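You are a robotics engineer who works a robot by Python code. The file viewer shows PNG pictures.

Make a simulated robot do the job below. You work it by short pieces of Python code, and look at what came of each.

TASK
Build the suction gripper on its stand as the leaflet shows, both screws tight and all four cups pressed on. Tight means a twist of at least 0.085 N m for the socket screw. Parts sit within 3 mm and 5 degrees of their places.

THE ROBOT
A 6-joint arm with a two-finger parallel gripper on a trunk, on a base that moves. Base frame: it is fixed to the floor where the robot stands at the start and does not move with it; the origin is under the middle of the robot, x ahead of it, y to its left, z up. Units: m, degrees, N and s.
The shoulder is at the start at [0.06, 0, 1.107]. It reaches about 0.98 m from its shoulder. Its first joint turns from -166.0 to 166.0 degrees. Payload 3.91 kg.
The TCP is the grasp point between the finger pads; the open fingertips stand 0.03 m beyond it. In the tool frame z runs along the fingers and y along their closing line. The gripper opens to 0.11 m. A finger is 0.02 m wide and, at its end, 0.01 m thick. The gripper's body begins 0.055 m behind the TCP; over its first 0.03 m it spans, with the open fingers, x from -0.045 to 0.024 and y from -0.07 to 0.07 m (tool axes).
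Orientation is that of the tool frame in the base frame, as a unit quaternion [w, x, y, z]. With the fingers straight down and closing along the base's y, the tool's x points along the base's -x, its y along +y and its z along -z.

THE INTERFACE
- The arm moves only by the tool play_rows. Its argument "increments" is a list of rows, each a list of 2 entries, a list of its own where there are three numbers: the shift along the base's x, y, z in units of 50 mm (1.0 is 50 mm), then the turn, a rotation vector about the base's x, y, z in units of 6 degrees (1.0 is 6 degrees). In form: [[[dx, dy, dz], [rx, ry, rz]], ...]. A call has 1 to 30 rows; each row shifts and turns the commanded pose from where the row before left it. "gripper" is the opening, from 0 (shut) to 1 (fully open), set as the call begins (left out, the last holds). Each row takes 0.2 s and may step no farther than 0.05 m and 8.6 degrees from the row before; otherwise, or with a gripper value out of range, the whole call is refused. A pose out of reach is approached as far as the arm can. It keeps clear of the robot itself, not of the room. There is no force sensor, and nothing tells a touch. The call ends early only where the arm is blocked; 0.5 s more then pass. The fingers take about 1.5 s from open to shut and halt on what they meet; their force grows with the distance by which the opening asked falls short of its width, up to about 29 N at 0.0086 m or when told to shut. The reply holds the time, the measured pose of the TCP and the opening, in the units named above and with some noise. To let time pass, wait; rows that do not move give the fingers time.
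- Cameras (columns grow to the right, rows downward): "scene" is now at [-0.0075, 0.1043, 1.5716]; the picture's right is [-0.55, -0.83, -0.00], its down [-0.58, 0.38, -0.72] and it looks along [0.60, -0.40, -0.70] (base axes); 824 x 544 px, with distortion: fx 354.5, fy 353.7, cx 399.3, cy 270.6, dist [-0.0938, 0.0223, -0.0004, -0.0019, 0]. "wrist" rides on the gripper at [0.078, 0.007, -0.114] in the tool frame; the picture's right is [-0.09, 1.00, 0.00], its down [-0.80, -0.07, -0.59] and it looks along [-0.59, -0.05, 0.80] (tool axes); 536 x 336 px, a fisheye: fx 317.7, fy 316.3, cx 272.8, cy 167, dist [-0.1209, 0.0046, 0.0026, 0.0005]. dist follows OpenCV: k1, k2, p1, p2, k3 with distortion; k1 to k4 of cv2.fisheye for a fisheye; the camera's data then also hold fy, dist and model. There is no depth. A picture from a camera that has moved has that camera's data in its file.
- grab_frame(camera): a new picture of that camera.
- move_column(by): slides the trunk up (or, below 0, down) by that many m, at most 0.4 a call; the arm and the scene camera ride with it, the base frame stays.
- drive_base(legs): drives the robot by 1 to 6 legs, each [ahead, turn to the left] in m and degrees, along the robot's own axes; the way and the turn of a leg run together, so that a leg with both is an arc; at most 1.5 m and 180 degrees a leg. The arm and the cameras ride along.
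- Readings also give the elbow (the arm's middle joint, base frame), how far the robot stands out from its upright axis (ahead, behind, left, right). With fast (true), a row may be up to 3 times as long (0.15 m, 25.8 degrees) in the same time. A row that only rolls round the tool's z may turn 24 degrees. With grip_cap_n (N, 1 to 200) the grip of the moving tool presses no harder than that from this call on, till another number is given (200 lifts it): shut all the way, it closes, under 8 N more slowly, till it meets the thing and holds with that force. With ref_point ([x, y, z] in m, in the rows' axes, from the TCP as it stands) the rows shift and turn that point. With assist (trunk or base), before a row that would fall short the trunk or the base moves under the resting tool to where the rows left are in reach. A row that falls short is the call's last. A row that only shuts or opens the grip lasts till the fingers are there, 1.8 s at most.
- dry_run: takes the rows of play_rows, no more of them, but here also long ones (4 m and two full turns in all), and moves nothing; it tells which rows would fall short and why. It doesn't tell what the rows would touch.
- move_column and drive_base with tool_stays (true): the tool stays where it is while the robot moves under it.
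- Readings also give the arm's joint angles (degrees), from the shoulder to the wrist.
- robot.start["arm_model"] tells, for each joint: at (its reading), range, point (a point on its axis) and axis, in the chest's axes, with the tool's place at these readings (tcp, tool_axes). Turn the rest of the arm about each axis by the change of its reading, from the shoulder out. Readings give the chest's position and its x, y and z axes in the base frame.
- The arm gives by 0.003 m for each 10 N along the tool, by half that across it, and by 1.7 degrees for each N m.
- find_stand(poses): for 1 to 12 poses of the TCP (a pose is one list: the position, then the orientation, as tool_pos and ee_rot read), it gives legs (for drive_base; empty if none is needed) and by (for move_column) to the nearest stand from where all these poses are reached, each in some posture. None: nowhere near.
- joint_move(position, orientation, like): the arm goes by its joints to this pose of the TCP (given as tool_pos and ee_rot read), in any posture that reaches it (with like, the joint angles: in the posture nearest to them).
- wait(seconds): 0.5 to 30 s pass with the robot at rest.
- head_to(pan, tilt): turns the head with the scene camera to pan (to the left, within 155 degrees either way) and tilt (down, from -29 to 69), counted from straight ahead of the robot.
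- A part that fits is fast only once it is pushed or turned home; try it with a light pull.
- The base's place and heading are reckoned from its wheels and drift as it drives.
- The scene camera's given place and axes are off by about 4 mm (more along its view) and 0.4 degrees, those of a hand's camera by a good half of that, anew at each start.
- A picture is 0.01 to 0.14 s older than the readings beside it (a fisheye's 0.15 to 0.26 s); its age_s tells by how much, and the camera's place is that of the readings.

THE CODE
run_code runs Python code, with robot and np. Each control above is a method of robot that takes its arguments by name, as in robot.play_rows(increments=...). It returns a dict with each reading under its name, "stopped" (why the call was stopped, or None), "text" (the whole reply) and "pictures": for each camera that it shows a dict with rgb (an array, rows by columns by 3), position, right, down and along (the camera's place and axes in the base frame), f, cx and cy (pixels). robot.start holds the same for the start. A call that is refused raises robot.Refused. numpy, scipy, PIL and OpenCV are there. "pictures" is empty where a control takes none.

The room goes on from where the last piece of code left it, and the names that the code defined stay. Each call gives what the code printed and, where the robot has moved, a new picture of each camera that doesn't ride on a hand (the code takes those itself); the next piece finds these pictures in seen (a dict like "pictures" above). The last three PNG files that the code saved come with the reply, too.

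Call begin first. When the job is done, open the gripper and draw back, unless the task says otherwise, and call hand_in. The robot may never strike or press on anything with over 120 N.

Request:
begin()

```text
The code runs in /workdir/runs/start0.
time_s: 0.0
tool_pos: [-0.0012, -0.4345, 1.2263]
ee_rot: [0.001, 0.0, 1.0, 0.001]
finger_gap: 0.1098
joint angles: [98.1, 5.2, 0.0, 101.6, 0.0, 73.2, -98.1]
elbow: [0.0497, -0.0735, 1.5003]
trunk travel left (down, up): [-0.532, 0.078]
robot x, y, heading: [-0.0, -0.0034, 0.0]
stands out: [0.26, 0.26, 0.263, 0.505]
chest position: [0.0009, -0.0006, 1.1074]
chest axes: [[1.0, 0.0, 0.0001], [0.0, 1.0, 0.0], [-0.0001, 0.0, 1.0]]
head pan, tilt: [-33.4, 44.2]
at 0 s; pictures: scene
```

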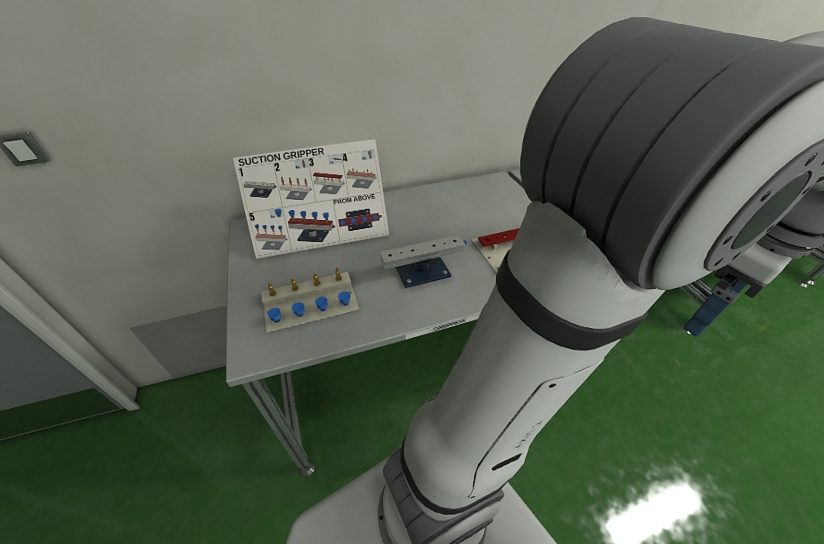

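```python
import cv2, json
from PIL import Image
s=robot.start
for k,v in s.items():
    if k!='pictures': print(k, v)
for k,v in s['pictures'].items():
    print(k,{a:(b if a!='rgb' else b.shape) for a,b in v.items()})
im=s['pictures']['scene']['rgb']
Image.fromarray(im[120:350,210:540]).resize((1320,920),Image.LANCZOS).save('a.png')
r=robot.grab_frame(camera='wrist')
print(r.keys())
for k,v in r['pictures'].items():
    print(k,{a:(b if a!='rgb' else b.shape) for a,b in v.items()})
Image.fromarray(r['pictures']['wrist']['rgb']).save('b.png')
```

```text
stopped None
text time_s: 0.0
tool_pos: [-0.0012, -0.4345, 1.2263]
ee_rot: [0.001, 0.0, 1.0, 0.001]
finger_gap: 0.1098
joint angles: [98.1, 5.2, 0.0, 101.6, 0.0, 73.2, -98.1]
elbow: [0.0497, -0.0735, 1.5003]
trunk travel left (down, up): [-0.532, 0.078]
robot x, y, heading: [-0.0, -0.0034, 0.0]
stands out: [0.26, 0.26, 0.263, 0.505]
chest position: [0.0009, -0.0006, 1.1074]
chest axes: [[1.0, 0.0, 0.0001], [0.0, 1.0, 0.0], [-0.0001, 0.0, 1.0]]
head pan, tilt: [-33.4, 44.2]
time_s 0.0
tool_pos [-0.0012, -0.4345, 1.2263]
ee_rot [0.001, 0.0, 1.0, 0.001]
finger_gap 0.1098
joint angles [98.1, 5.2, 0.0, 101.6, 0.0, 73.2, -98.1]
elbow [0.0497, -0.0735, 1.5003]
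trunk travel left (down, up) [-0.532, 0.078]
robot x, y, heading [-0.0, -0.0034, 0.0]
stands out [0.26, 0.26, 0.263, 0.505]
chest position [0.0009, -0.0006, 1.1074]
chest axes [[1.0, 0.0, 0.0001], [0.0, 1.0, 0.0], [-0.0001, 0.0, 1.0]]
head pan, tilt [-33.4, 44.2]
arm_model {'at': [98.1, 5.19, 0.0, 101.57, -0.01, 73.24, -98.1], 'range': [[-164.0, 164.0], [-84.0, 118.0], [0.0, 0.0], [2.0, 147.0], [-164.0, 164.0], [-115.0, 115.0], [-172.0, 172.0]], 'point': [[0.0601, 0.0, -0.1599], [0.0601, 0.0, 0.0001], [0.0586, -0.0107, 0.1197], [0.0497, -0.0731, 0.3951], [0.0322, -0.1961, 0.3971], [-0.0018, -0.4346, 0.3246], [-0.0018, -0.4346, 0.2546]], 'axis': [[-0.0001, 0.0, -1.0], [0.99, -0.1409, -0.0001], [0.0, 0.0, 0.0], [0.99, -0.1409, -0.0001], [-0.1349, -0.948, -0.2884], [0.99, -0.1409, -0.0002], [-0.0002, 0.0001, -1.0]], 'slides': [False, False, False, False, False, False, False], 'tcp': [-0.0018, -0.4346, 0.1196], 'tool_axes': [[-1.0, -0.0001, 0.0002], [-0.0001, 1.0, 0.0001], [-0.0002, 0.0001, -1.0]]}
scene {'position': array([-0.0075,  0.1043,  1.5716]), 'right': array([-5.509e-01, -8.346e-01, -1.000e-04]), 'down': array([-0.5815,  0.3839, -0.7173]), 'along': array([ 0.5987, -0.3951, -0.6968]), 'f': 354.5, 'cx': 399.3, 'cy': 270.6, 'fy': 353.7, 'dist': array([-0.0938,  0.0223, -0.0004, -0.0019,  0.    ]), 'model': 'radial', 'age_s': 0.074, 'rgb': (544, 824, 3)}
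wrist {'position': array([-0.079 , -0.427 ,  1.3408]), 'right': array([ 0.0872,  0.9962, -0.0013]), 'down': array([ 0.8011, -0.0694,  0.5945]), 'along': array([ 0.5922, -0.0529, -0.8041]), 'f': 317.7, 'cx': 272.8, 'cy': 167.0, 'fy': 316.3, 'dist': array([-0.1209,  0.0046,  0.0026,  0.0005]), 'model': 'fisheye', 'age_s': 0.21, 'rgb': (336, 536, 3)}
dict_keys(['stopped', 'text', 'taken', 'pictures'])
wrist {'position': array([-0.079 , -0.427 ,  1.3408]), 'right': array([ 0.0872,  0.9962, -0.0013]), 'down': array([ 0.8011, -0.0694,  0.5945]), 'along': array([ 0.5922, -0.0529, -0.8041]), 'f': 317.7, 'cx': 272.8, 'cy': 167.0, 'fy': 316.3, 'dist': array([-0.1209,  0.0046,  0.0026,  0.0005]), 'model': 'fisheye', 'age_s': 0.21, 'rgb': (336, 536, 3)}
at 0 s; pictures: a.png, b.png
```

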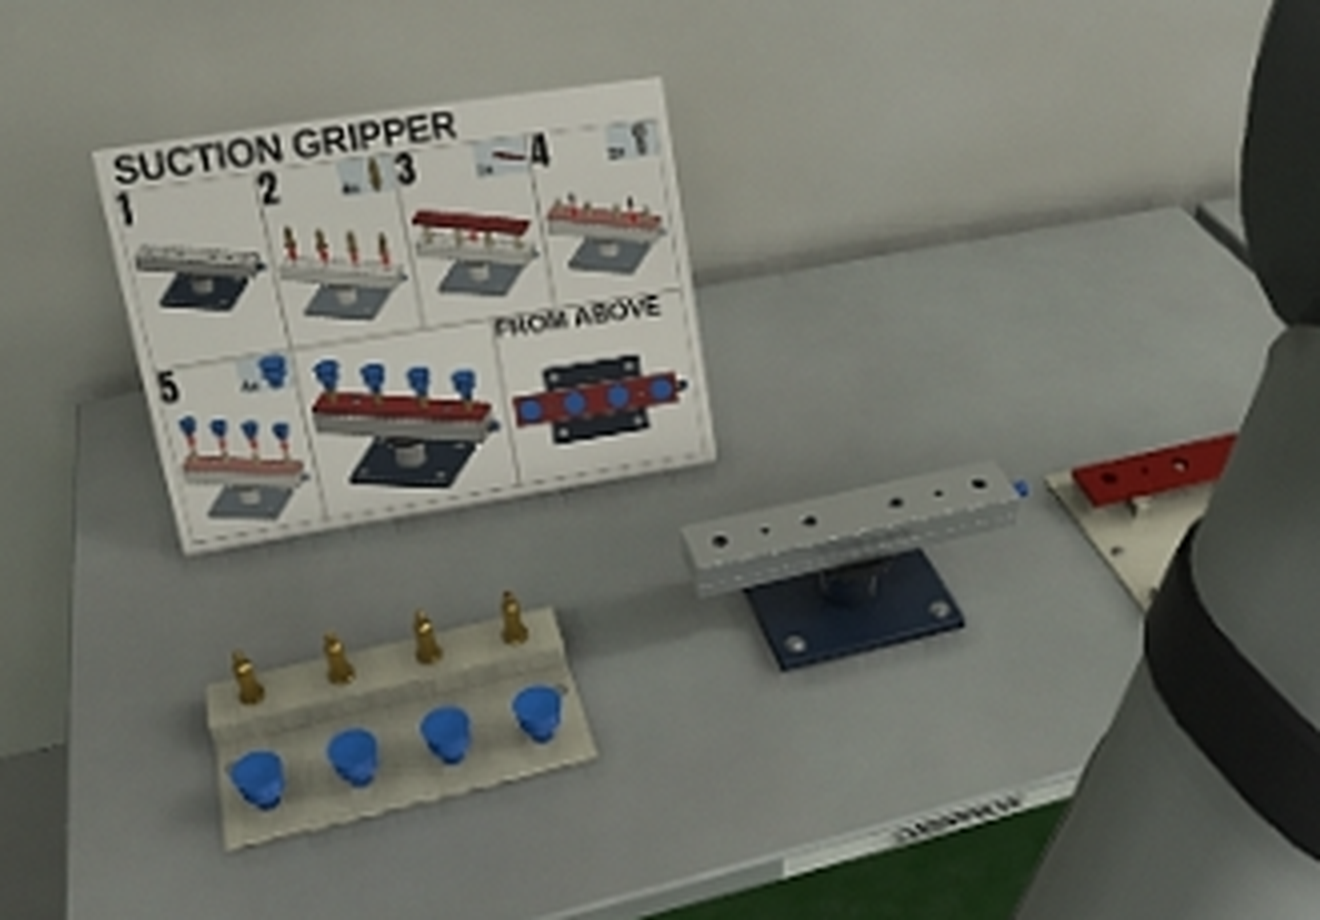

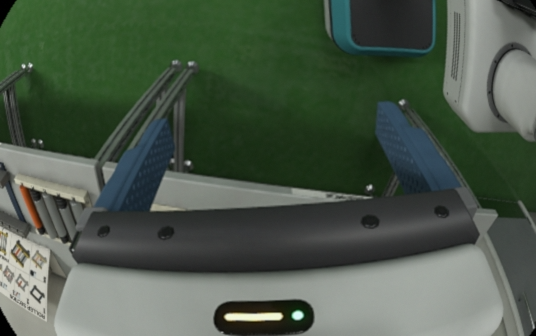

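```python
from scipy.spatial.transform import Rotation as Rot
import time
def Kof(c): return np.array([[c['f'],0,c['cx']],[0,c.get('fy',c['f']),c['cy']],[0,0,1.]])
def Rc(c):
    M=np.array([c['right'],c['down'],c['along']]).T
    u,_,vt=np.linalg.svd(M); return u@vt
def ray(c,px):
    p=np.array(px,float).reshape(-1,1,2)
    if c['model']=='fisheye':
        n=cv2.fisheye.undistortPoints(p,Kof(c),np.array(c['dist'],float).reshape(4,1)).reshape(-1,2)
    else:
        n=cv2.undistortPointsIter(p,Kof(c),np.array(c['dist'],float),None,None,(3,100,1e-9)).reshape(-1,2)
    d=np.c_[n,np.ones(len(n))]@Rc(c).T
    d/=np.linalg.norm(d,axis=1)[:,None]
    return d if np.ndim(px)>1 else d[0]
def proj(c,P):
    Q=(np.array(P,float).reshape(-1,3)-c['position'])@Rc(c)
    if c['model']=='fisheye':
        r=np.hypot(Q[:,0],Q[:,1])+1e-12; th=np.arctan2(r,Q[:,2]); k=c['dist']
        td=th*(1+k[0]*th**2+k[1]*th**4+k[2]*th**6+k[3]*th**8)
        o=np.c_[c['f']*td*Q[:,0]/r+c['cx'],c['fy']*td*Q[:,1]/r+c['cy']]
    else:
        o=cv2.projectPoints(Q,np.zeros(3),np.zeros(3),Kof(c),np.array(c['dist'],float))[0].reshape(-1,2)
    return o if np.ndim(P)>1 else o[0]
def onz(c,px,z):
    d=ray(c,px); 
    t=(z-c['position'][2])/d[...,2]
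    return c['position']+d*np.array(t)[...,None]
def tri(obs):
    A=np.zeros((3,3));b=np.zeros(3)
    for c,px in obs:
        d=ray(c,px);M=np.eye(3)-np.outer(d,d);A+=M;b+=M@c['position']
    P=np.linalg.solve(A,b)
    return P,[np.round(proj(c,P)-np.array(px),1) for c,px in obs]
np.set_printoptions(precision=4,suppress=True,linewidth=150)
c0=robot.start['pictures']['scene']
print('floor foot',onz(c0,(309,470),0), 'wall', onz(c0,(138,388),0))
for z in (0.75,0.8,0.85,0.9):
    print(z,[onz(c0,p,z)[:2] for p in [(227,381),(470,318),(229,222),(505,172),(424,275),(310,308),(500,255)]])
r=robot.head_to(pan=-10,tilt=50)
print(r['text'])
```

```text
floor foot [0.5617 0.1726 0.    ] wall [1.3558 0.7482 0.    ]
0.75 [array([0.6012, 0.2331]), array([ 0.4166, -0.4247]), array([1.3021, 0.0494]), array([ 0.9851, -1.1561]), array([ 0.6363, -0.4179]), array([ 0.7113, -0.0475]), array([ 0.569 , -0.7007])]
0.8 [array([0.5641, 0.2253]), array([ 0.3908, -0.3925]), array([1.2224, 0.0527]), array([ 0.9247, -1.0794]), array([ 0.5971, -0.3861]), array([ 0.6675, -0.0383]), array([ 0.5339, -0.6517])]
0.85 [array([0.5271, 0.2174]), array([ 0.365 , -0.3603]), array([1.1427, 0.0561]), array([ 0.8642, -1.0027]), array([ 0.558 , -0.3543]), array([ 0.6238, -0.029 ]), array([ 0.4988, -0.6027])]
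0.9 [array([0.49  , 0.2096]), array([ 0.3392, -0.3281]), array([1.063 , 0.0594]), array([ 0.8038, -0.926 ]), array([ 0.5188, -0.3225]), array([ 0.58  , -0.0198]), array([ 0.4638, -0.5537])]
time_s: 1.3
tool_pos: [-0.0013, -0.4345, 1.2263]
ee_rot: [0.001, 0.0, 1.0, 0.001]
finger_gap: 0.1098
joint angles: [98.1, 5.2, 0.0, 101.6, 0.0, 73.2, -98.1]
elbow: [0.0497, -0.0735, 1.5003]
trunk travel left (down, up): [-0.532, 0.078]
robot x, y, heading: [-0.0, -0.0034, 0.0]
stands out: [0.26, 0.26, 0.263, 0.505]
chest position: [0.0009, -0.0006, 1.1074]
chest axes: [[1.0, 0.0, 0.0001], [0.0, 1.0, 0.0], [-0.0001, 0.0, 1.0]]
head pan, tilt: [-10.0, 49.9]
at 1 s; pictures: scene
```

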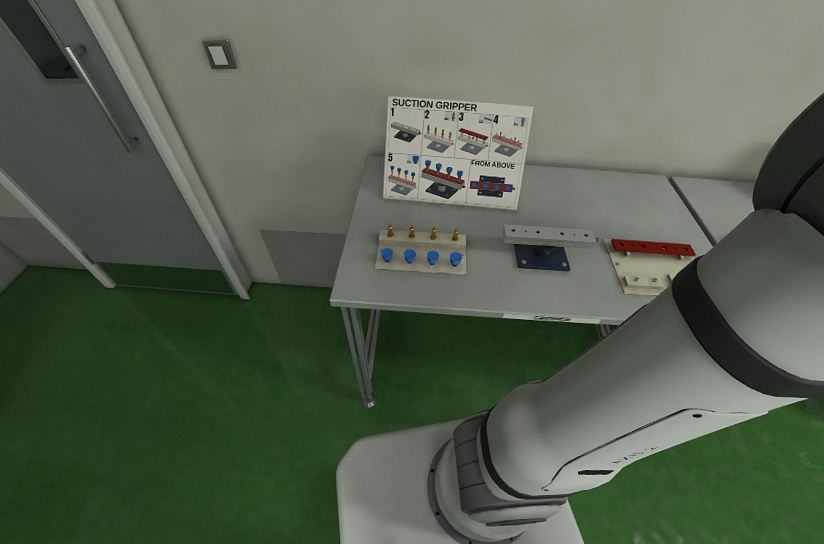

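```python
def q2R(q): return Rot.from_quat([q[1],q[2],q[3],q[0]]).as_matrix()
def R2q(R):
    q=Rot.from_matrix(R).as_quat(); return [float(q[3]),float(q[0]),float(q[1]),float(q[2])]
RD=np.diag([-1.,1,-1])
def Rz(a): return Rot.from_euler('z',a,degrees=True).as_matrix()
def Ry(a): return Rot.from_euler('y',a,degrees=True).as_matrix()
def Rx(a): return Rot.from_euler('x',a,degrees=True).as_matrix()
S={'last':r}
def upd(r):
    if 'tool_pos' in r: S['last']=r
    if r.get('stopped'): print('STOPPED',r['stopped'])
    return r
def pos(): return np.array(S['last']['tool_pos'],float)
def rot(): return q2R(S['last']['ee_rot'])
def st():
    r=S['last']; R=rot()
    print('t',r['time_s'],'pos',pos(),'zaxis',R[:,2],'yaw',round(np.degrees(np.arctan2(-R[0,1],R[1,1])),2),'gap',r['finger_gap'],'q',r['joint angles'])
def rows_to(p0,R0,p1,R1,step=0.04,ang=7.0):
    d=np.array(p1)-p0; rv=np.degrees(Rot.from_matrix(R1@R0.T).as_rotvec())
    n=int(max(1,np.ceil(np.linalg.norm(d)/step-1e-9),np.ceil(np.linalg.norm(rv)/ang-1e-9)))
    return [[list(map(float,d/n/0.05)),list(map(float,rv/n/6))] for _ in range(n)]
def play(rows,**kw):
    for i in range(0,len(rows),30):
        r=upd(robot.play_rows(increments=rows[i:i+30],**kw))
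        if r.get('stopped'): break
    return r
def grab(cam='wrist'):
    return robot.grab_frame(camera=cam)['pictures'][cam]
def save(c,name,sc=2,box=None):
    im=c['rgb'] if isinstance(c,dict) else c
    if box: im=im[box[1]:box[3],box[0]:box[2]]
    Image.fromarray(np.ascontiguousarray(im)).resize((int(im.shape[1]*sc),int(im.shape[0]*sc)),Image.BICUBIC).save(name)
R1=Rz(-15)@RD
rows=rows_to(pos(),rot(),[0.42,-0.5,1.22],R1)
print(robot.dry_run(increments=rows)['text'])
r=play(rows); st(); print(r['text']); print(r['pictures'].keys())
w=grab(); save(w,'a.png')
```

```text
every row is in reach
t 3.9 pos [ 0.4205 -0.4999  1.2207] zaxis [-0.004   0.0005 -1.    ] yaw -14.93 gap 0.1098 q [54.3, 32.1, 0.0, 63.9, -0.1, 84.2, -39.3]
time_s: 3.9
tool_pos: [0.4205, -0.4999, 1.2207]
ee_rot: [-0.002, 0.13, 0.992, 0.0]
finger_gap: 0.1098
joint angles: [54.3, 32.1, 0.0, 63.9, -0.1, 84.2, -39.3]
elbow: [0.2034, -0.1963, 1.4277]
joints allow a turn about the tool's z of: [210.0, -130.0]
trunk travel left (down, up): [-0.532, 0.078]
robot x, y, heading: [-0.0, -0.0034, 0.0]
stands out: [0.474, 0.26, 0.263, 0.571]
chest position: [0.0008, -0.0005, 1.1074]
chest axes: [[1.0, 0.0, 0.0002], [0.0, 1.0, -0.0001], [-0.0002, 0.0001, 1.0]]
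head pan, tilt: [-10.0, 49.9]
dict_keys([])
at 4 s; pictures: scene, a.png
```

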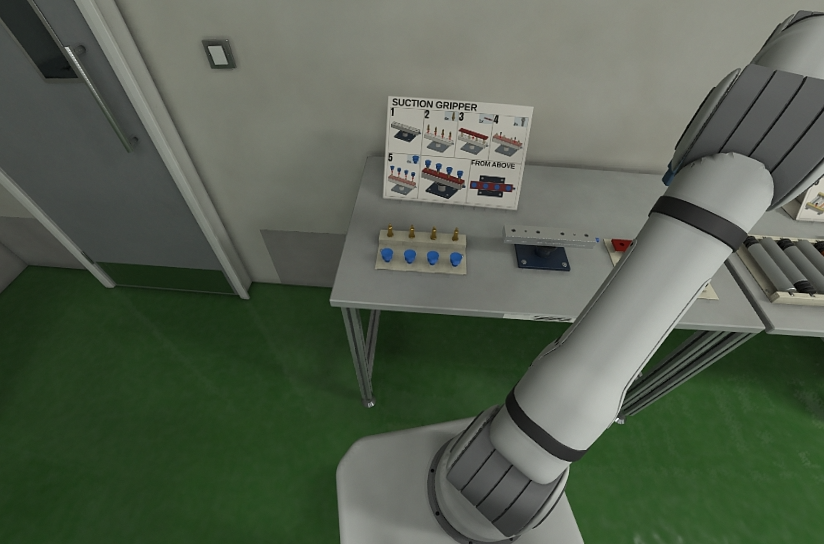

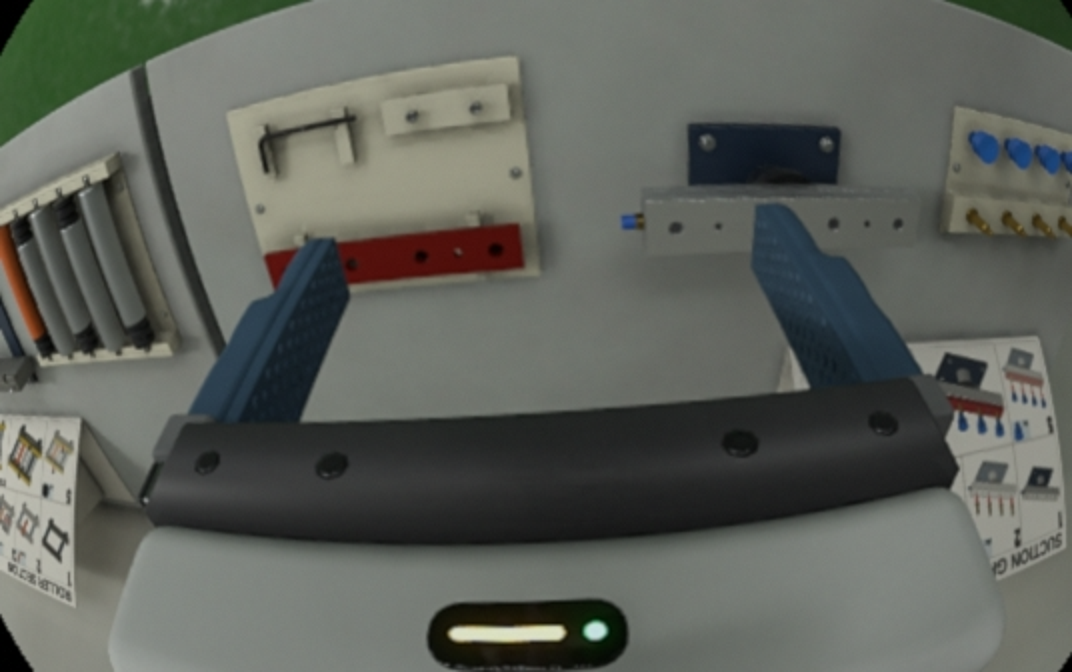

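```python
w1=w; c1=seen['scene']
save(c1,'a.png',4,(360,80,640,300))
print(w1['position'],w1['along'])
# base plate screws: scene left (521,262), right (565,264)
print(tri([(c1,(521.5,262.5)),(w1,(826/2,144/2))]))
print(tri([(c1,(565,264)),(w1,(707/2,142/2))]))
print(tri([(c1,(597,240)),(w1,(628/2,221/2))]))
print(tri([(c1,(466,274)),(w1,(957/2,107/2))]))
```

```text
[ 0.3463 -0.4732  1.3349] [ 0.5564 -0.2034 -0.8056]
(array([ 0.5642, -0.2977,  0.8532]), [array([-0.7, -1.4]), array([-1.3, -2. ])])
(array([ 0.5306, -0.4072,  0.8638]), [array([-1. , -1.6]), array([-1.8, -2.4])])
(array([ 0.5485, -0.4876,  0.9249]), [array([-1.1, -1.7]), array([-2.1, -3. ])])
(array([ 0.5528, -0.136 ,  0.8536]), [array([-0.8, -1.9]), array([-1.4, -2.4])])
at 4 s; pictures: a.png
```

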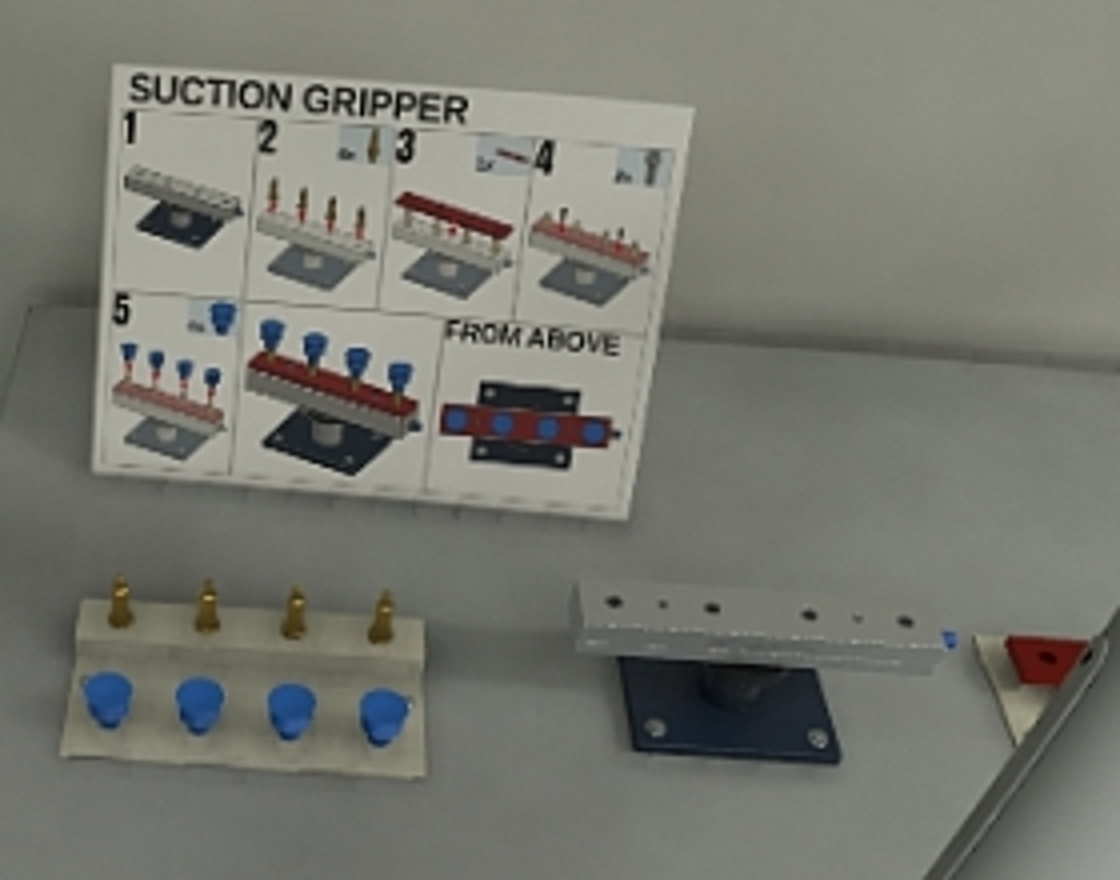

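```python
bl=onz(c1,(383.5,198),0.852); br=onz(c1,(517.5,210),0.852); print(bl,br,np.linalg.norm(bl-br))
# top corners: along rays with same width
for z in (0.95,1.0,1.03,1.05):
    tl=onz(c1,(388.5,96.5),z); tr=onz(c1,(533.5,107),z); print(z,tl,tr,np.linalg.norm(tl-tr))
print(tri([(c1,(383.5,198)),(w1,(1036/2,336/2))]))
print(tri([(c1,(388.5,96.5)),(w1,(1066/2,550/2))]))
# hand-eye from reported data
def handeye(c):
    R=rot(); return R.T@(c['position']-pos()), R.T@Rc(c)
tc,Rtc=handeye(w1); print(tc,Rtc)
```

```text
[0.896  0.0297 0.852 ] [ 0.7687 -0.3731  0.852 ] 0.42249011451363727
0.95 [ 1.4152 -0.0694  0.95  ] [ 1.2429 -0.6171  0.95  ] 0.5741634157393326
1.0 [ 1.2998 -0.0526  1.    ] [ 1.1416 -0.5557  1.    ] 0.5273693313269989
1.03 [ 1.2306 -0.0426  1.03  ] [ 1.0808 -0.5188  1.03  ] 0.4992928806795989
1.05 [ 1.1845 -0.0358  1.05  ] [ 1.0403 -0.4943  1.05  ] 0.4805752469146654
(array([0.9031, 0.0295, 0.8527]), [array([-0.2, -1.5]), array([-0.5, -1.7])])
(array([ 1.0405, -0.0155,  1.1194]), [array([ 0.2, -2.4]), array([-0.1, -2.3])])
[ 0.079   0.0066 -0.1139] [[-0.0878 -0.8002 -0.5932]
 [ 0.9961 -0.0702 -0.0527]
 [ 0.0006 -0.5956  0.8033]]
at 4 s; pictures: none, as the robot has not moved
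```

```python
YAW=-17.5
U=Rz(YAW)@np.array([1.,0,0]); V=Rz(YAW)@np.array([0,1.,0]); Z=np.array([0,0,1.])
tc=np.array([0.078,0.007,-0.114])
dview=Rtc@(Rc(w1).T@ray(w1,(272,95)))
print(dview)
def move(p,R=None,step=0.04,ang=7.0,**kw):
    if R is None: R=rot()
    return play(rows_to(pos(),rot(),np.array(p,float),R,step,ang),**kw)
def lookpose(P,R,dist):
    return np.array(P)-R@(tc+dview*dist)
LC=np.array([0.895,-0.19,0.985]); Lup=U*np.sin(np.radians(25))+Z*np.cos(np.radians(25))
RL=Rz(YAW)@Ry(-28)@RD
print(RL[:,2])
p=lookpose(LC+Lup*0.04-V*0.08,RL,0.27); print(p)
print(robot.dry_run(increments=rows_to(pos(),rot(),p,RL))['text'])
move([0.6,-0.3,1.2],RL); move(p,RL); st()
w=grab(); save(w['rgb'][::-1,::-1],'a.png',2.5)
```

```text
[-0.3958 -0.0379  0.9176]
[ 0.4477 -0.1412 -0.8829]
[ 0.8039 -0.2418  1.1258]
every row is in reach
t 7.4 pos [ 0.807  -0.2464  1.1279] zaxis [ 0.4493 -0.1415 -0.8821] yaw -17.44 gap 0.1098 q [18.3, 47.5, 0.0, 54.8, 0.6, 49.7, -1.2]
at 7 s; pictures: scene, a.png
```

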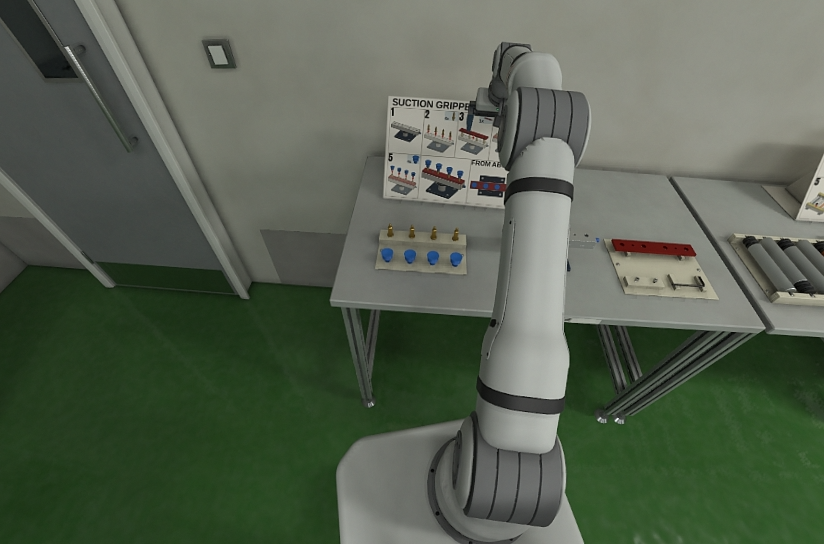

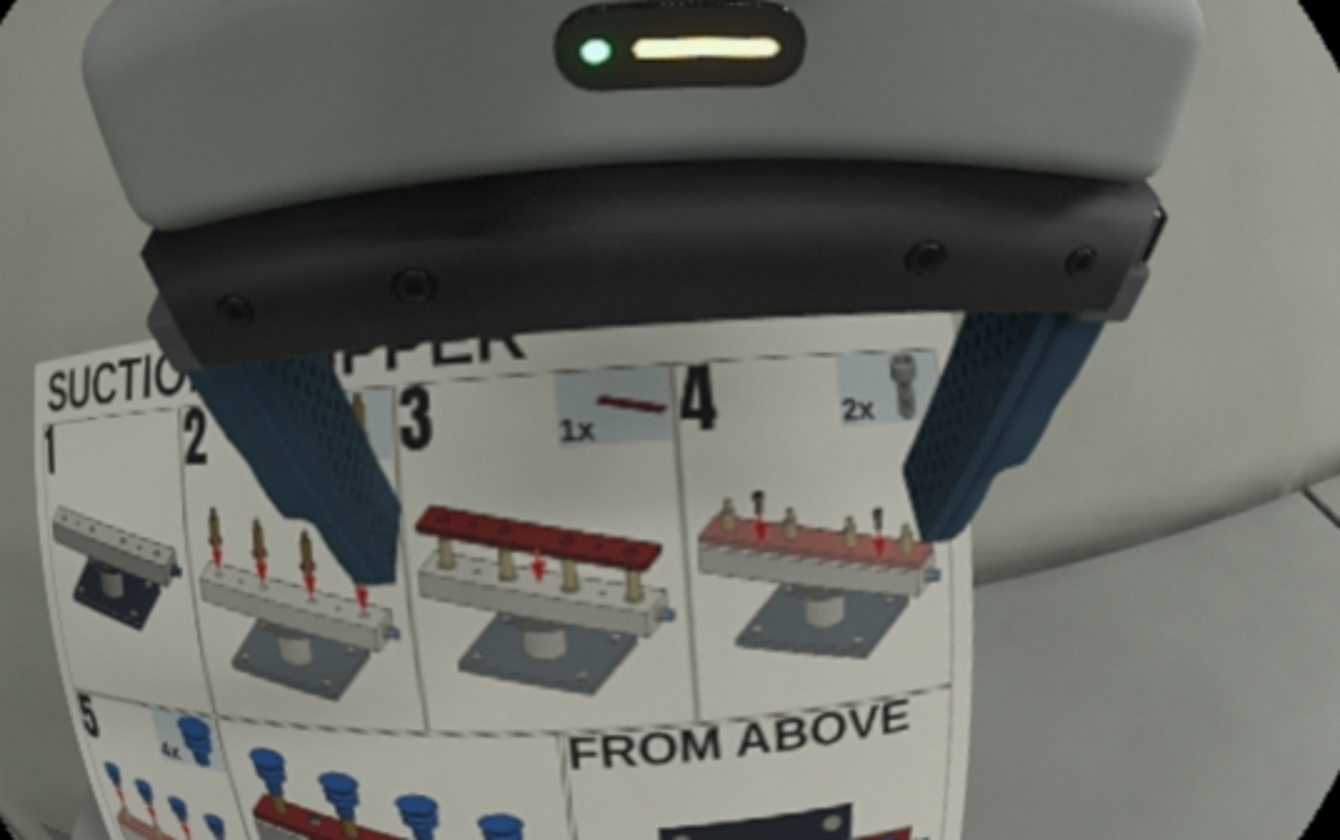

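```python
r=upd(robot.wait(seconds=0.5)); st()
p=lookpose(LC+Lup*0.05+V*0.09,RL,0.26); move(p,RL); st(); print(p)
r=upd(robot.wait(seconds=0.5)); st()
w=grab(); save(w['rgb'][::-1,::-1],'a.png',3,(60,120,480,336))
p=lookpose(LC-Lup*0.06+V*0.09,RL,0.26); move(p,RL); st(); print(p)
r=upd(robot.wait(seconds=0.5)); st()
w=grab(); save(w['rgb'][::-1,::-1],'b.png',3,(60,120,480,336))
p=lookpose(LC-Lup*0.06-V*0.07,RL,0.26); move(p,RL); st(); print(p)
r=upd(robot.wait(seconds=0.5)); st()
w=grab(); save(w['rgb'][::-1,::-1],'c.png',3,(60,120,480,336))
```

```text
t 7.9 pos [ 0.8068 -0.2467  1.1275] zaxis [ 0.451  -0.1417 -0.8812] yaw -17.43 gap 0.1098 q [18.4, 47.3, 0.0, 55.1, 0.7, 49.4, -1.3]
t 9.3 pos [ 0.8638 -0.0807  1.1273] zaxis [ 0.451  -0.1417 -0.8812] yaw -17.43 gap 0.1098 q [4.2, 52.9, 0.0, 44.5, -7.5, 55.3, 16.1]
[ 0.8663 -0.0836  1.1286]
t 9.8 pos [ 0.8638 -0.0806  1.1271] zaxis [ 0.451  -0.1417 -0.8812] yaw -17.43 gap 0.1098 q [4.3, 52.8, 0.0, 44.6, -7.4, 55.2, 15.9]
t 10.8 pos [ 0.8235 -0.0686  1.0314] zaxis [ 0.4442 -0.1387 -0.8851] yaw -17.4 gap 0.1098 q [3.5, 48.8, 0.0, 67.6, -10.6, 37.0, 20.9]
[ 0.822  -0.0696  1.0289]
t 11.3 pos [ 0.8233 -0.0698  1.0295] zaxis [ 0.4442 -0.1387 -0.8851] yaw -17.4 gap 0.1098 q [3.6, 48.7, 0.0, 67.6, -10.5, 37.1, 20.7]
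t 12.7 pos [ 0.7735 -0.2218  1.0286] zaxis [ 0.4517 -0.1379 -0.8815] yaw -17.38 gap 0.1098 q [17.3, 45.2, 0.0, 74.9, 0.6, 31.8, -0.4]
[ 0.7739 -0.2222  1.0289]
t 13.2 pos [ 0.7732 -0.2208  1.0306] zaxis [ 0.4517 -0.1379 -0.8815] yaw -17.38 gap 0.1098 q [17.3, 45.2, 0.0, 74.7, 0.3, 31.9, -0.1]
at 13 s; pictures: scene, a.png, b.png, c.png
```

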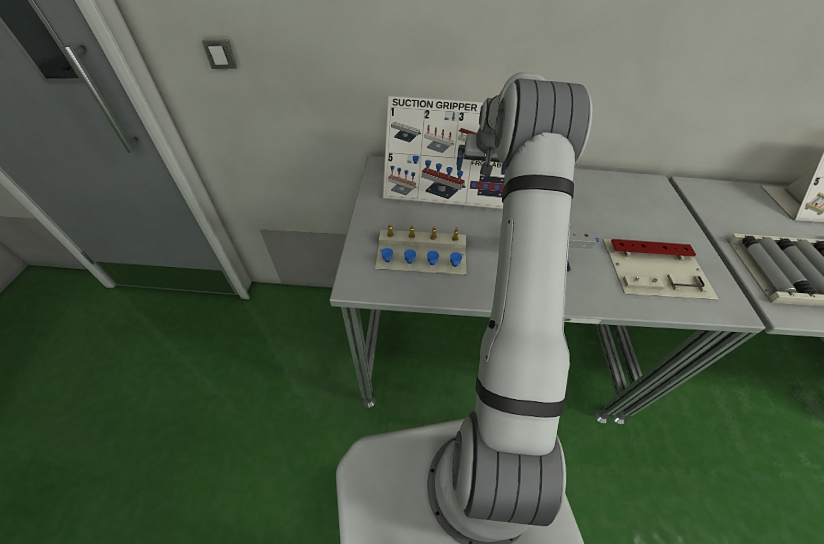

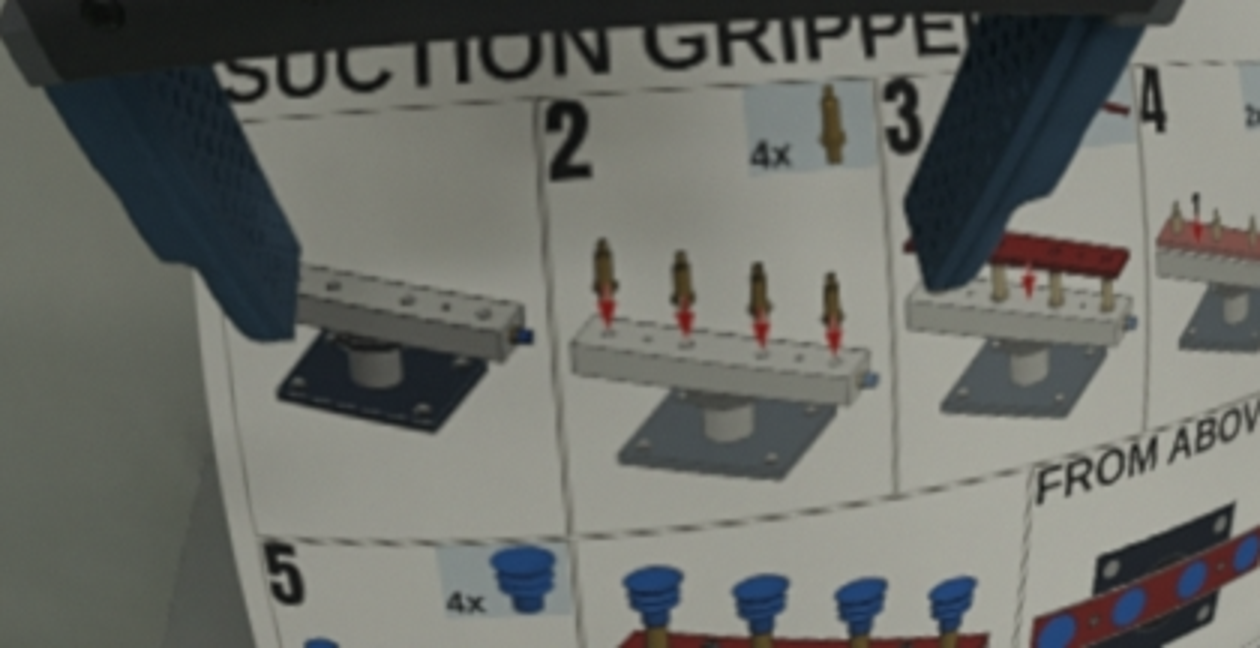

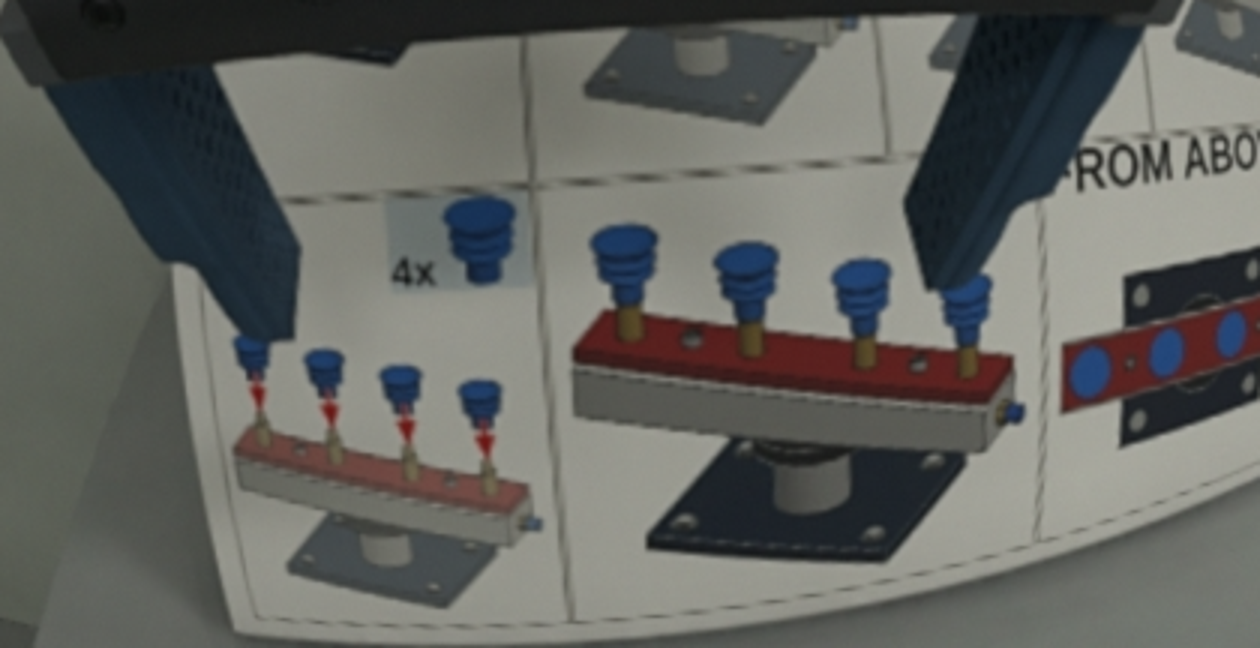

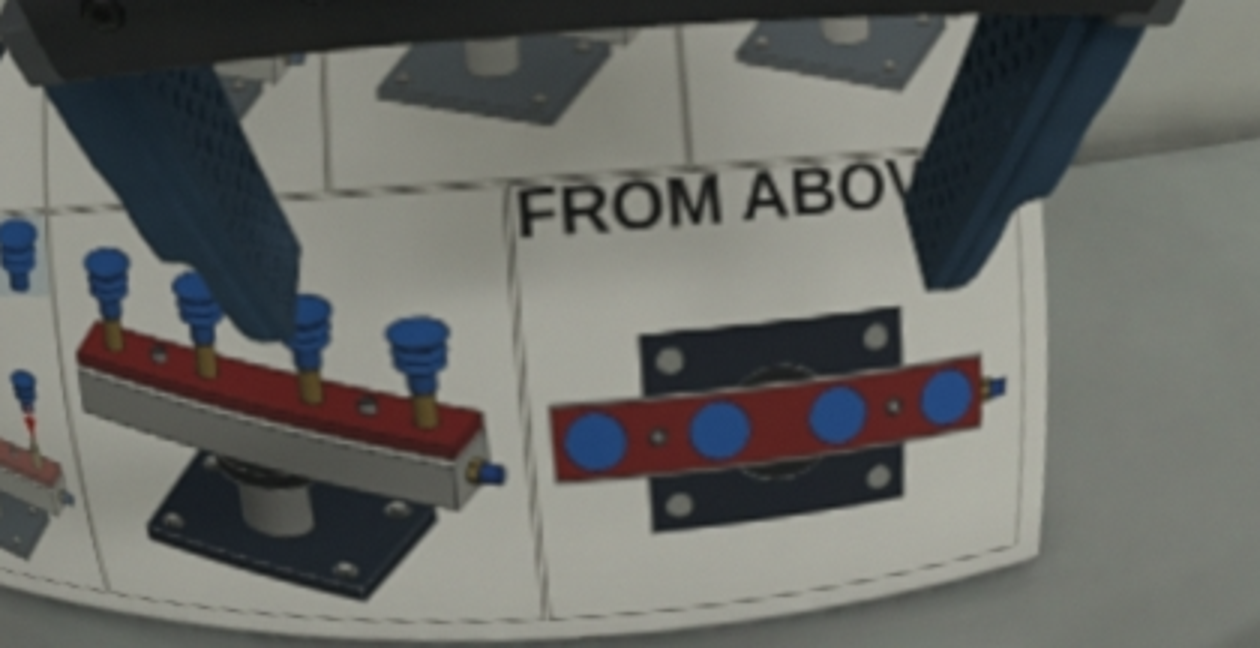

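```python
move([0.7,-0.2,1.2],Rz(YAW)@Ry(-10)@RD)
move([0.40,0.0,1.2],RD); st()
r=upd(robot.head_to(pan=-90,tilt=62)); c=grab('scene'); save(c,'a.png',1)
r=upd(robot.head_to(pan=-40,tilt=55))
```

```text
t 16.8 pos [0.4036 0.0004 1.1999] zaxis [ 0.002 -0.002 -1.   ] yaw -0.23 gap 0.1098 q [0.0, -7.6, 0.0, 119.5, -0.1, 67.9, 0.2]
at 20 s; pictures: scene, a.png
```

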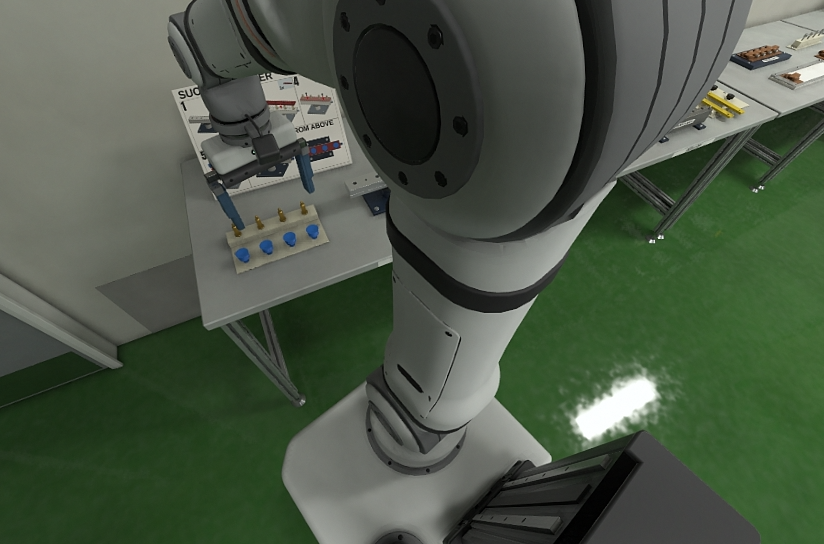

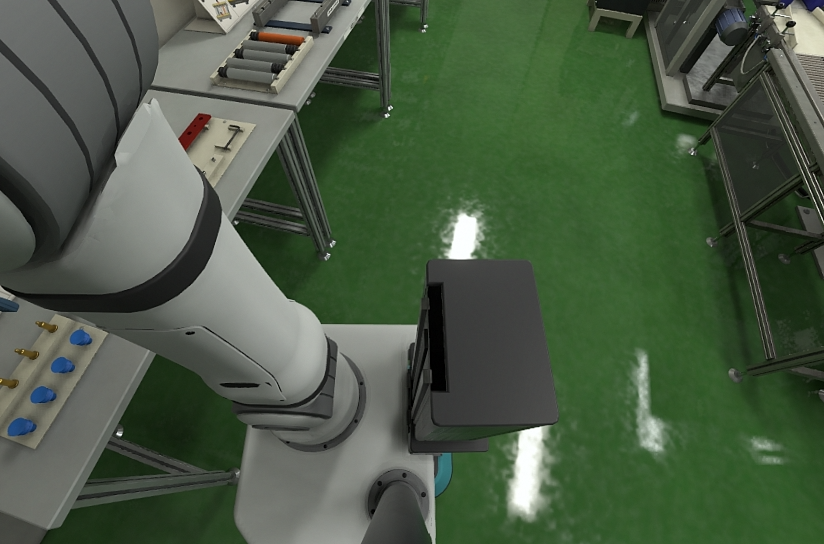

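```python
r=upd(robot.drive_base(legs=[[0,-84],[0.195,0],[0,66.5]])); print(r['text'])
r=upd(robot.head_to(pan=0,tilt=52))
```

```text
time_s: 29.3
tool_pos: [0.4012, -0.3223, 1.2005]
ee_rot: [0.0, 0.159, 0.987, -0.001]
finger_gap: 0.1098
joint angles: [0.1, -7.4, 0.0, 119.4, -0.1, 68.1, 0.1]
elbow: [0.0628, -0.2084, 1.5059]
trunk travel left (down, up): [-0.532, 0.078]
robot x, y, heading: [0.0192, -0.1955, -18.3]
stands out: [0.448, 0.26, 0.263, 0.263]
chest position: [0.0179, -0.1945, 1.1073]
chest axes: [[0.9498, -0.3128, 0.0002], [0.3128, 0.9498, -0.0001], [-0.0001, 0.0002, 1.0]]
head pan, tilt: [-40.0, 54.9]
at 31 s; pictures: scene
```

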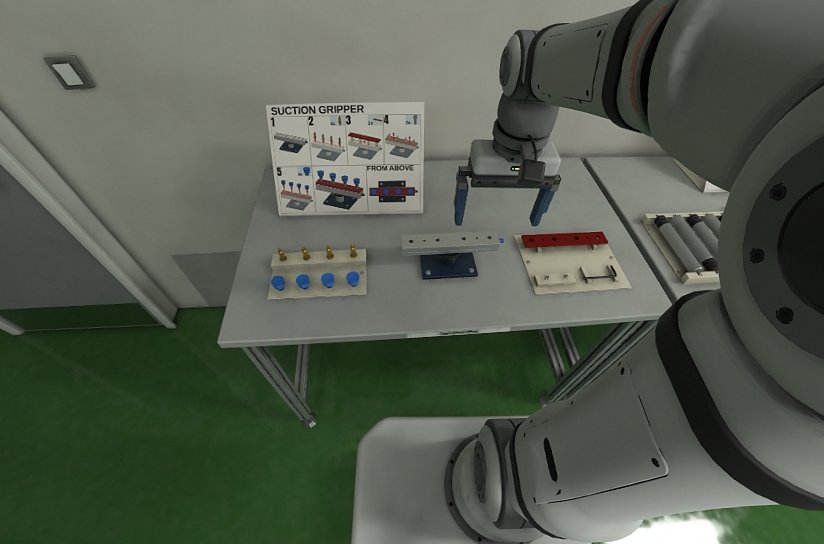

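```python
c2=seen['scene']
def rd(n=1):
    return upd(robot.wait(seconds=0.5))
p0=pos(); R0=rot(); cum=np.zeros(3)
for i in range(3): rd(); print(pos()-p0, S['last']['ee_rot'])
for d in ([0.04,0,0],[0.04,0,0],[0,0,-0.04],[0,0,-0.04],[0.001,0,0],[0.001,0,0],[0,0.001,0],[0,0.001,0],[0,0,-0.001],[0,0,-0.001],[0,0,0]):
    cum+=d
    upd(robot.play_rows(increments=[[list(np.array(d)/0.05),[0,0,0]]])); e1=pos()-p0-cum; t1=S['last']['time_s']
    rd(); print(d,t1,e1*1000,(pos()-p0-cum)*1000,S['last']['ee_rot'])
```

```text
[0. 0. 0.] [0.0, 0.159, 0.987, -0.001]
[0. 0. 0.] [0.0, 0.159, 0.987, -0.001]
[0. 0. 0.] [0.0, 0.159, 0.987, -0.001]
[0.04, 0, 0] 33.0 [-0.9  0.3  0. ] [-0.9  0.4  0. ] [0.0, 0.159, 0.987, -0.001]
[0.04, 0, 0] 34.2 [-1.5  0.7  1. ] [-1.3  0.6  0.7] [0.0, 0.159, 0.987, -0.001]
[0, 0, -0.04] 35.4 [-1.   0.4  0.7] [-0.9  0.4  1.2] [0.0, 0.159, 0.987, -0.001]
[0, 0, -0.04] 36.6 [-2.3  0.1  0.3] [-2.1  0.   0.7] [0.0, 0.159, 0.987, -0.001]
[0.001, 0, 0] 37.6 [-1.8  0.3  1.5] [-2.1  0.4  1.5] [0.0, 0.159, 0.987, -0.001]
[0.001, 0, 0] 38.6 [-1.6  1.1 -0.6] [-1.6  1.2 -0.7] [0.0, 0.159, 0.987, -0.001]
[0, 0.001, 0] 39.3 [-1.6  0.1 -0.7] [-1.6  0.1 -0.7] [0.0, 0.159, 0.987, -0.001]
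[0, 0.001, 0] 40.4 [-1.5  0.4 -0.2] [-1.5  0.4 -0.3] [0.0, 0.159, 0.987, -0.001]
[0, 0, -0.001] 41.5 [ 1.  -0.2 -0.6] [ 1.  -0.2 -0.6] [0.0, 0.159, 0.987, -0.001]
[0, 0, -0.001] 42.3 [ 1.  -0.2  0.4] [ 1.  -0.2  0.4] [0.0, 0.159, 0.987, -0.001]
[0, 0, 0] 43.1 [ 1.  -0.2  0.4] [ 1.  -0.2  0.4] [0.0, 0.159, 0.987, -0.001]
at 44 s; pictures: scene
```

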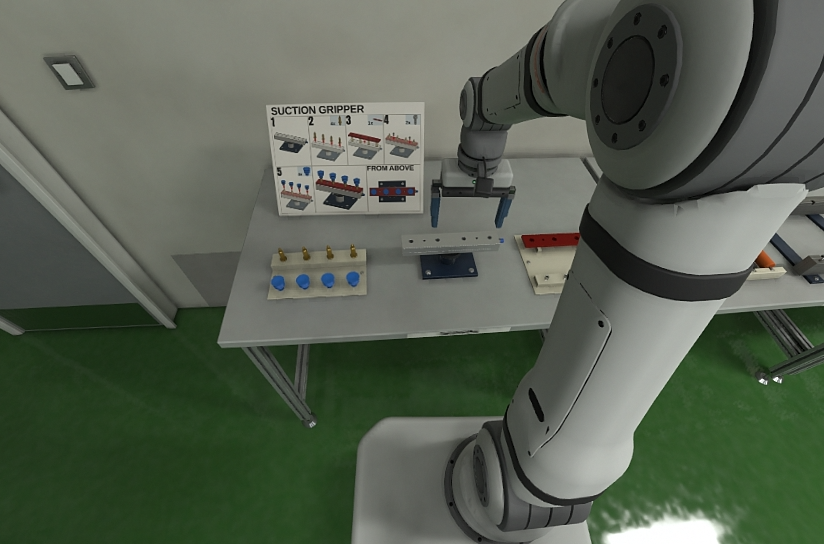

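```python
AM=robot.start['arm_model']
def fk(q,r=None):
    r=r or S['last']
    T=np.eye(4)
    for i in range(7):
        ax=np.array(AM['axis'][i]); 
        if np.linalg.norm(ax)<0.5: continue
        ax=ax/np.linalg.norm(ax); pt=np.array(AM['point'][i])
        Ri=Rot.from_rotvec(ax*np.radians(q[i]-AM['at'][i])).as_matrix()
        Ti=np.eye(4); Ti[:3,:3]=Ri; Ti[:3,3]=pt-Ri@pt; T=T@Ti
    A=np.array(r['chest axes']).T; 
    p=T[:3,:3]@np.array(AM['tcp'])+T[:3,3]; R=T[:3,:3]@np.array(AM['tool_axes']).T
    return A@p+np.array(r['chest position']),A@R
def rv(R): return np.degrees(Rot.from_matrix(R).as_rotvec())
Rref=Rz(YAW)@RD
for d in ([0,0,0],[0,0,0],[0.001,0,0],[0.001,0,0],[0.001,0,0],[0,0.001,0],[0,0.001,0],[0,0,-0.001],[0,0,-0.001],[0,0,-0.001],[0.02,0,0],[0.0,-0.02,0]):
    cum+=d
    upd(robot.play_rows(increments=[[list(np.array(d)/0.05),[0,0,0]]]))
    w=grab(); pf,Rf=fk(S['last']['joint angles'])
    Rw=Rc(w)@Rtc.T
    print(d,'err',np.round((pos()-p0-cum)*1000,1),'fk-pos',np.round((pf-pos())*1000,1),'cam-pos',np.round((w['position']-Rw@tc-pos())*1000,1),'R',np.round(rv(rot()@Rref.T),2),np.round(rv(Rf@Rref.T),2),np.round(rv(Rw@Rref.T),2),S['last']['joint angles'],w['age_s'])
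print(S['last']['text']); print(robot.grab_frame(camera='wrist')['text'])
save(w,'a.png')
```

```text
[0, 0, 0] err [ 1.  -0.2  0.4] fk-pos [-1.4  0.3  0.7] cam-pos [-1.5  0.7  0.7] R [-0.11  0.02 -0.8 ] [-0.1  -0.06 -0.86] [-0.12  0.17 -0.66] [-3.6, 7.9, 0.0, 115.8, -0.1, 56.2, 3.8] 0.226
[0, 0, 0] err [ 1.  -0.2  0.4] fk-pos [-1.4  0.3  0.7] cam-pos [-1.5  0.7  0.7] R [-0.11  0.02 -0.8 ] [-0.1  -0.06 -0.86] [-0.12  0.17 -0.66] [-3.6, 7.9, 0.0, 115.8, -0.1, 56.2, 3.8] 0.228
[0.001, 0, 0] err [-0.3 -1.   0.6] fk-pos [-0.6  1.  -0.4] cam-pos [-0.5  1.5 -1.1] R [-0.11  0.02 -0.8 ] [-0.05  0.14 -0.86] [-0.03  0.05 -0.85] [-3.6, 8.1, 0.0, 115.7, -0.1, 56.3, 3.8] 0.214
[0.001, 0, 0] err [-0.7  0.4 -0.3] fk-pos [0.5 0.7 0.2] cam-pos [0.7 0.5 1.6] R [-0.11  0.02 -0.8 ] [-0.05  0.14 -0.76] [ 0.04  0.15 -0.82] [-3.8, 8.3, 0.0, 115.5, -0.1, 56.3, 3.9] 0.232
[0.001, 0, 0] err [ 1.4  0.8 -0.3] fk-pos [-1.3 -0.   0.6] cam-pos [0.1 0.6 0.3] R [-0.11  0.02 -0.8 ] [-0.07  0.04 -0.76] [ 0.09  0.07 -0.84] [-3.8, 8.4, 0.0, 115.3, -0.1, 56.3, 3.9] 0.202
[0, 0.001, 0] err [ 0.2  0.4 -1.5] fk-pos [-1.   0.4  0.7] cam-pos [-1.3  0.7  1.7] R [-0.11  0.02 -0.8 ] [-0.06  0.13 -0.86] [ 0.04  0.14 -0.85] [-3.9, 8.4, 0.0, 115.5, -0.1, 56.2, 4.1] 0.22
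[0, 0.001, 0] err [-1.5  0.7  0. ] fk-pos [0.5 0.6 0.7] cam-pos [2.1 1.  0.7] R [-0.11  0.02 -0.8 ] [-0.08  0.02 -0.86] [ 0.01  0.12 -0.81] [-4.1, 8.2, 0.0, 115.5, -0.1, 56.3, 4.3] 0.223
[0, 0, -0.001] err [-0.9  1.6  0.1] fk-pos [ 0.2 -0.4 -0.6] cam-pos [ 1.1 -0.4 -0.1] R [-0.11  0.02 -0.8 ] [-0.05  0.13 -0.86] [-0.05  0.15 -0.84] [-4.1, 8.4, 0.0, 115.6, -0.1, 56.1, 4.3] 0.209
[0, 0, -0.001] err [ 0.1 -0.9  0.7] fk-pos [-0.6  1.3 -0.1] cam-pos [-0.8  1.1 -0.5] R [-0.11  0.02 -0.8 ] [-0.07  0.04 -0.76] [ 0.05  0.07 -0.76] [-4.0, 8.4, 0.0, 115.6, -0.1, 56.0, 4.1] 0.212
[0, 0, -0.001] err [0.2 0.  0.2] fk-pos [-0.7  0.4 -0.1] cam-pos [-0.7  0.4 -0.7] R [-0.11  0.02 -0.8 ] [-0.07  0.04 -0.76] [-0.03  0.14 -0.78] [-4.0, 8.5, 0.0, 115.7, -0.1, 55.8, 4.1] 0.214
[0.02, 0, 0] err [-0.6 -0.3  0.2] fk-pos [-1.   1.5  0.3] cam-pos [-0.   2.3  0.4] R [-0.1   0.13 -0.8 ] [-0.03  0.2  -0.86] [ 0.01  0.14 -0.78] [-4.7, 11.0, 0.0, 112.4, -0.1, 56.8, 4.9] 0.233
[0.0, -0.02, 0] err [0.8 0.8 0.2] fk-pos [-1.2  0.8  0.6] cam-pos [-1.3  0.8 -0.2] R [ 0.   0.  -0.8] [-0.02  0.02 -0.82] [ 0.02  0.2  -0.74] [-2.2, 11.6, 0.0, 111.5, 0.0, 56.9, 2.3] 0.203
time_s: 49.6
tool_pos: [0.5072, -0.3376, 1.1156]
ee_rot: [0.0, 0.159, 0.987, 0.0]
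finger_gap: 0.1098
joint angles: [-2.2, 11.6, 0.0, 111.5, 0.0, 56.9, 2.3]
elbow: [0.1852, -0.2457, 1.4914]
joints allow a turn about the tool's z of: [170.0, -170.0]
trunk travel left (down, up): [-0.532, 0.078]
robot x, y, heading: [0.0192, -0.1955, -18.3]
stands out: [0.553, 0.26, 0.263, 0.263]
chest position: [0.0182, -0.1943, 1.1073]
chest axes: [[0.9499, -0.3127, -0.0001], [0.3127, 0.9499, -0.0004], [0.0002, 0.0004, 1.0]]
head pan, tilt: [0.0, 51.9]
taken
at 50 s; pictures: scene, a.png
```

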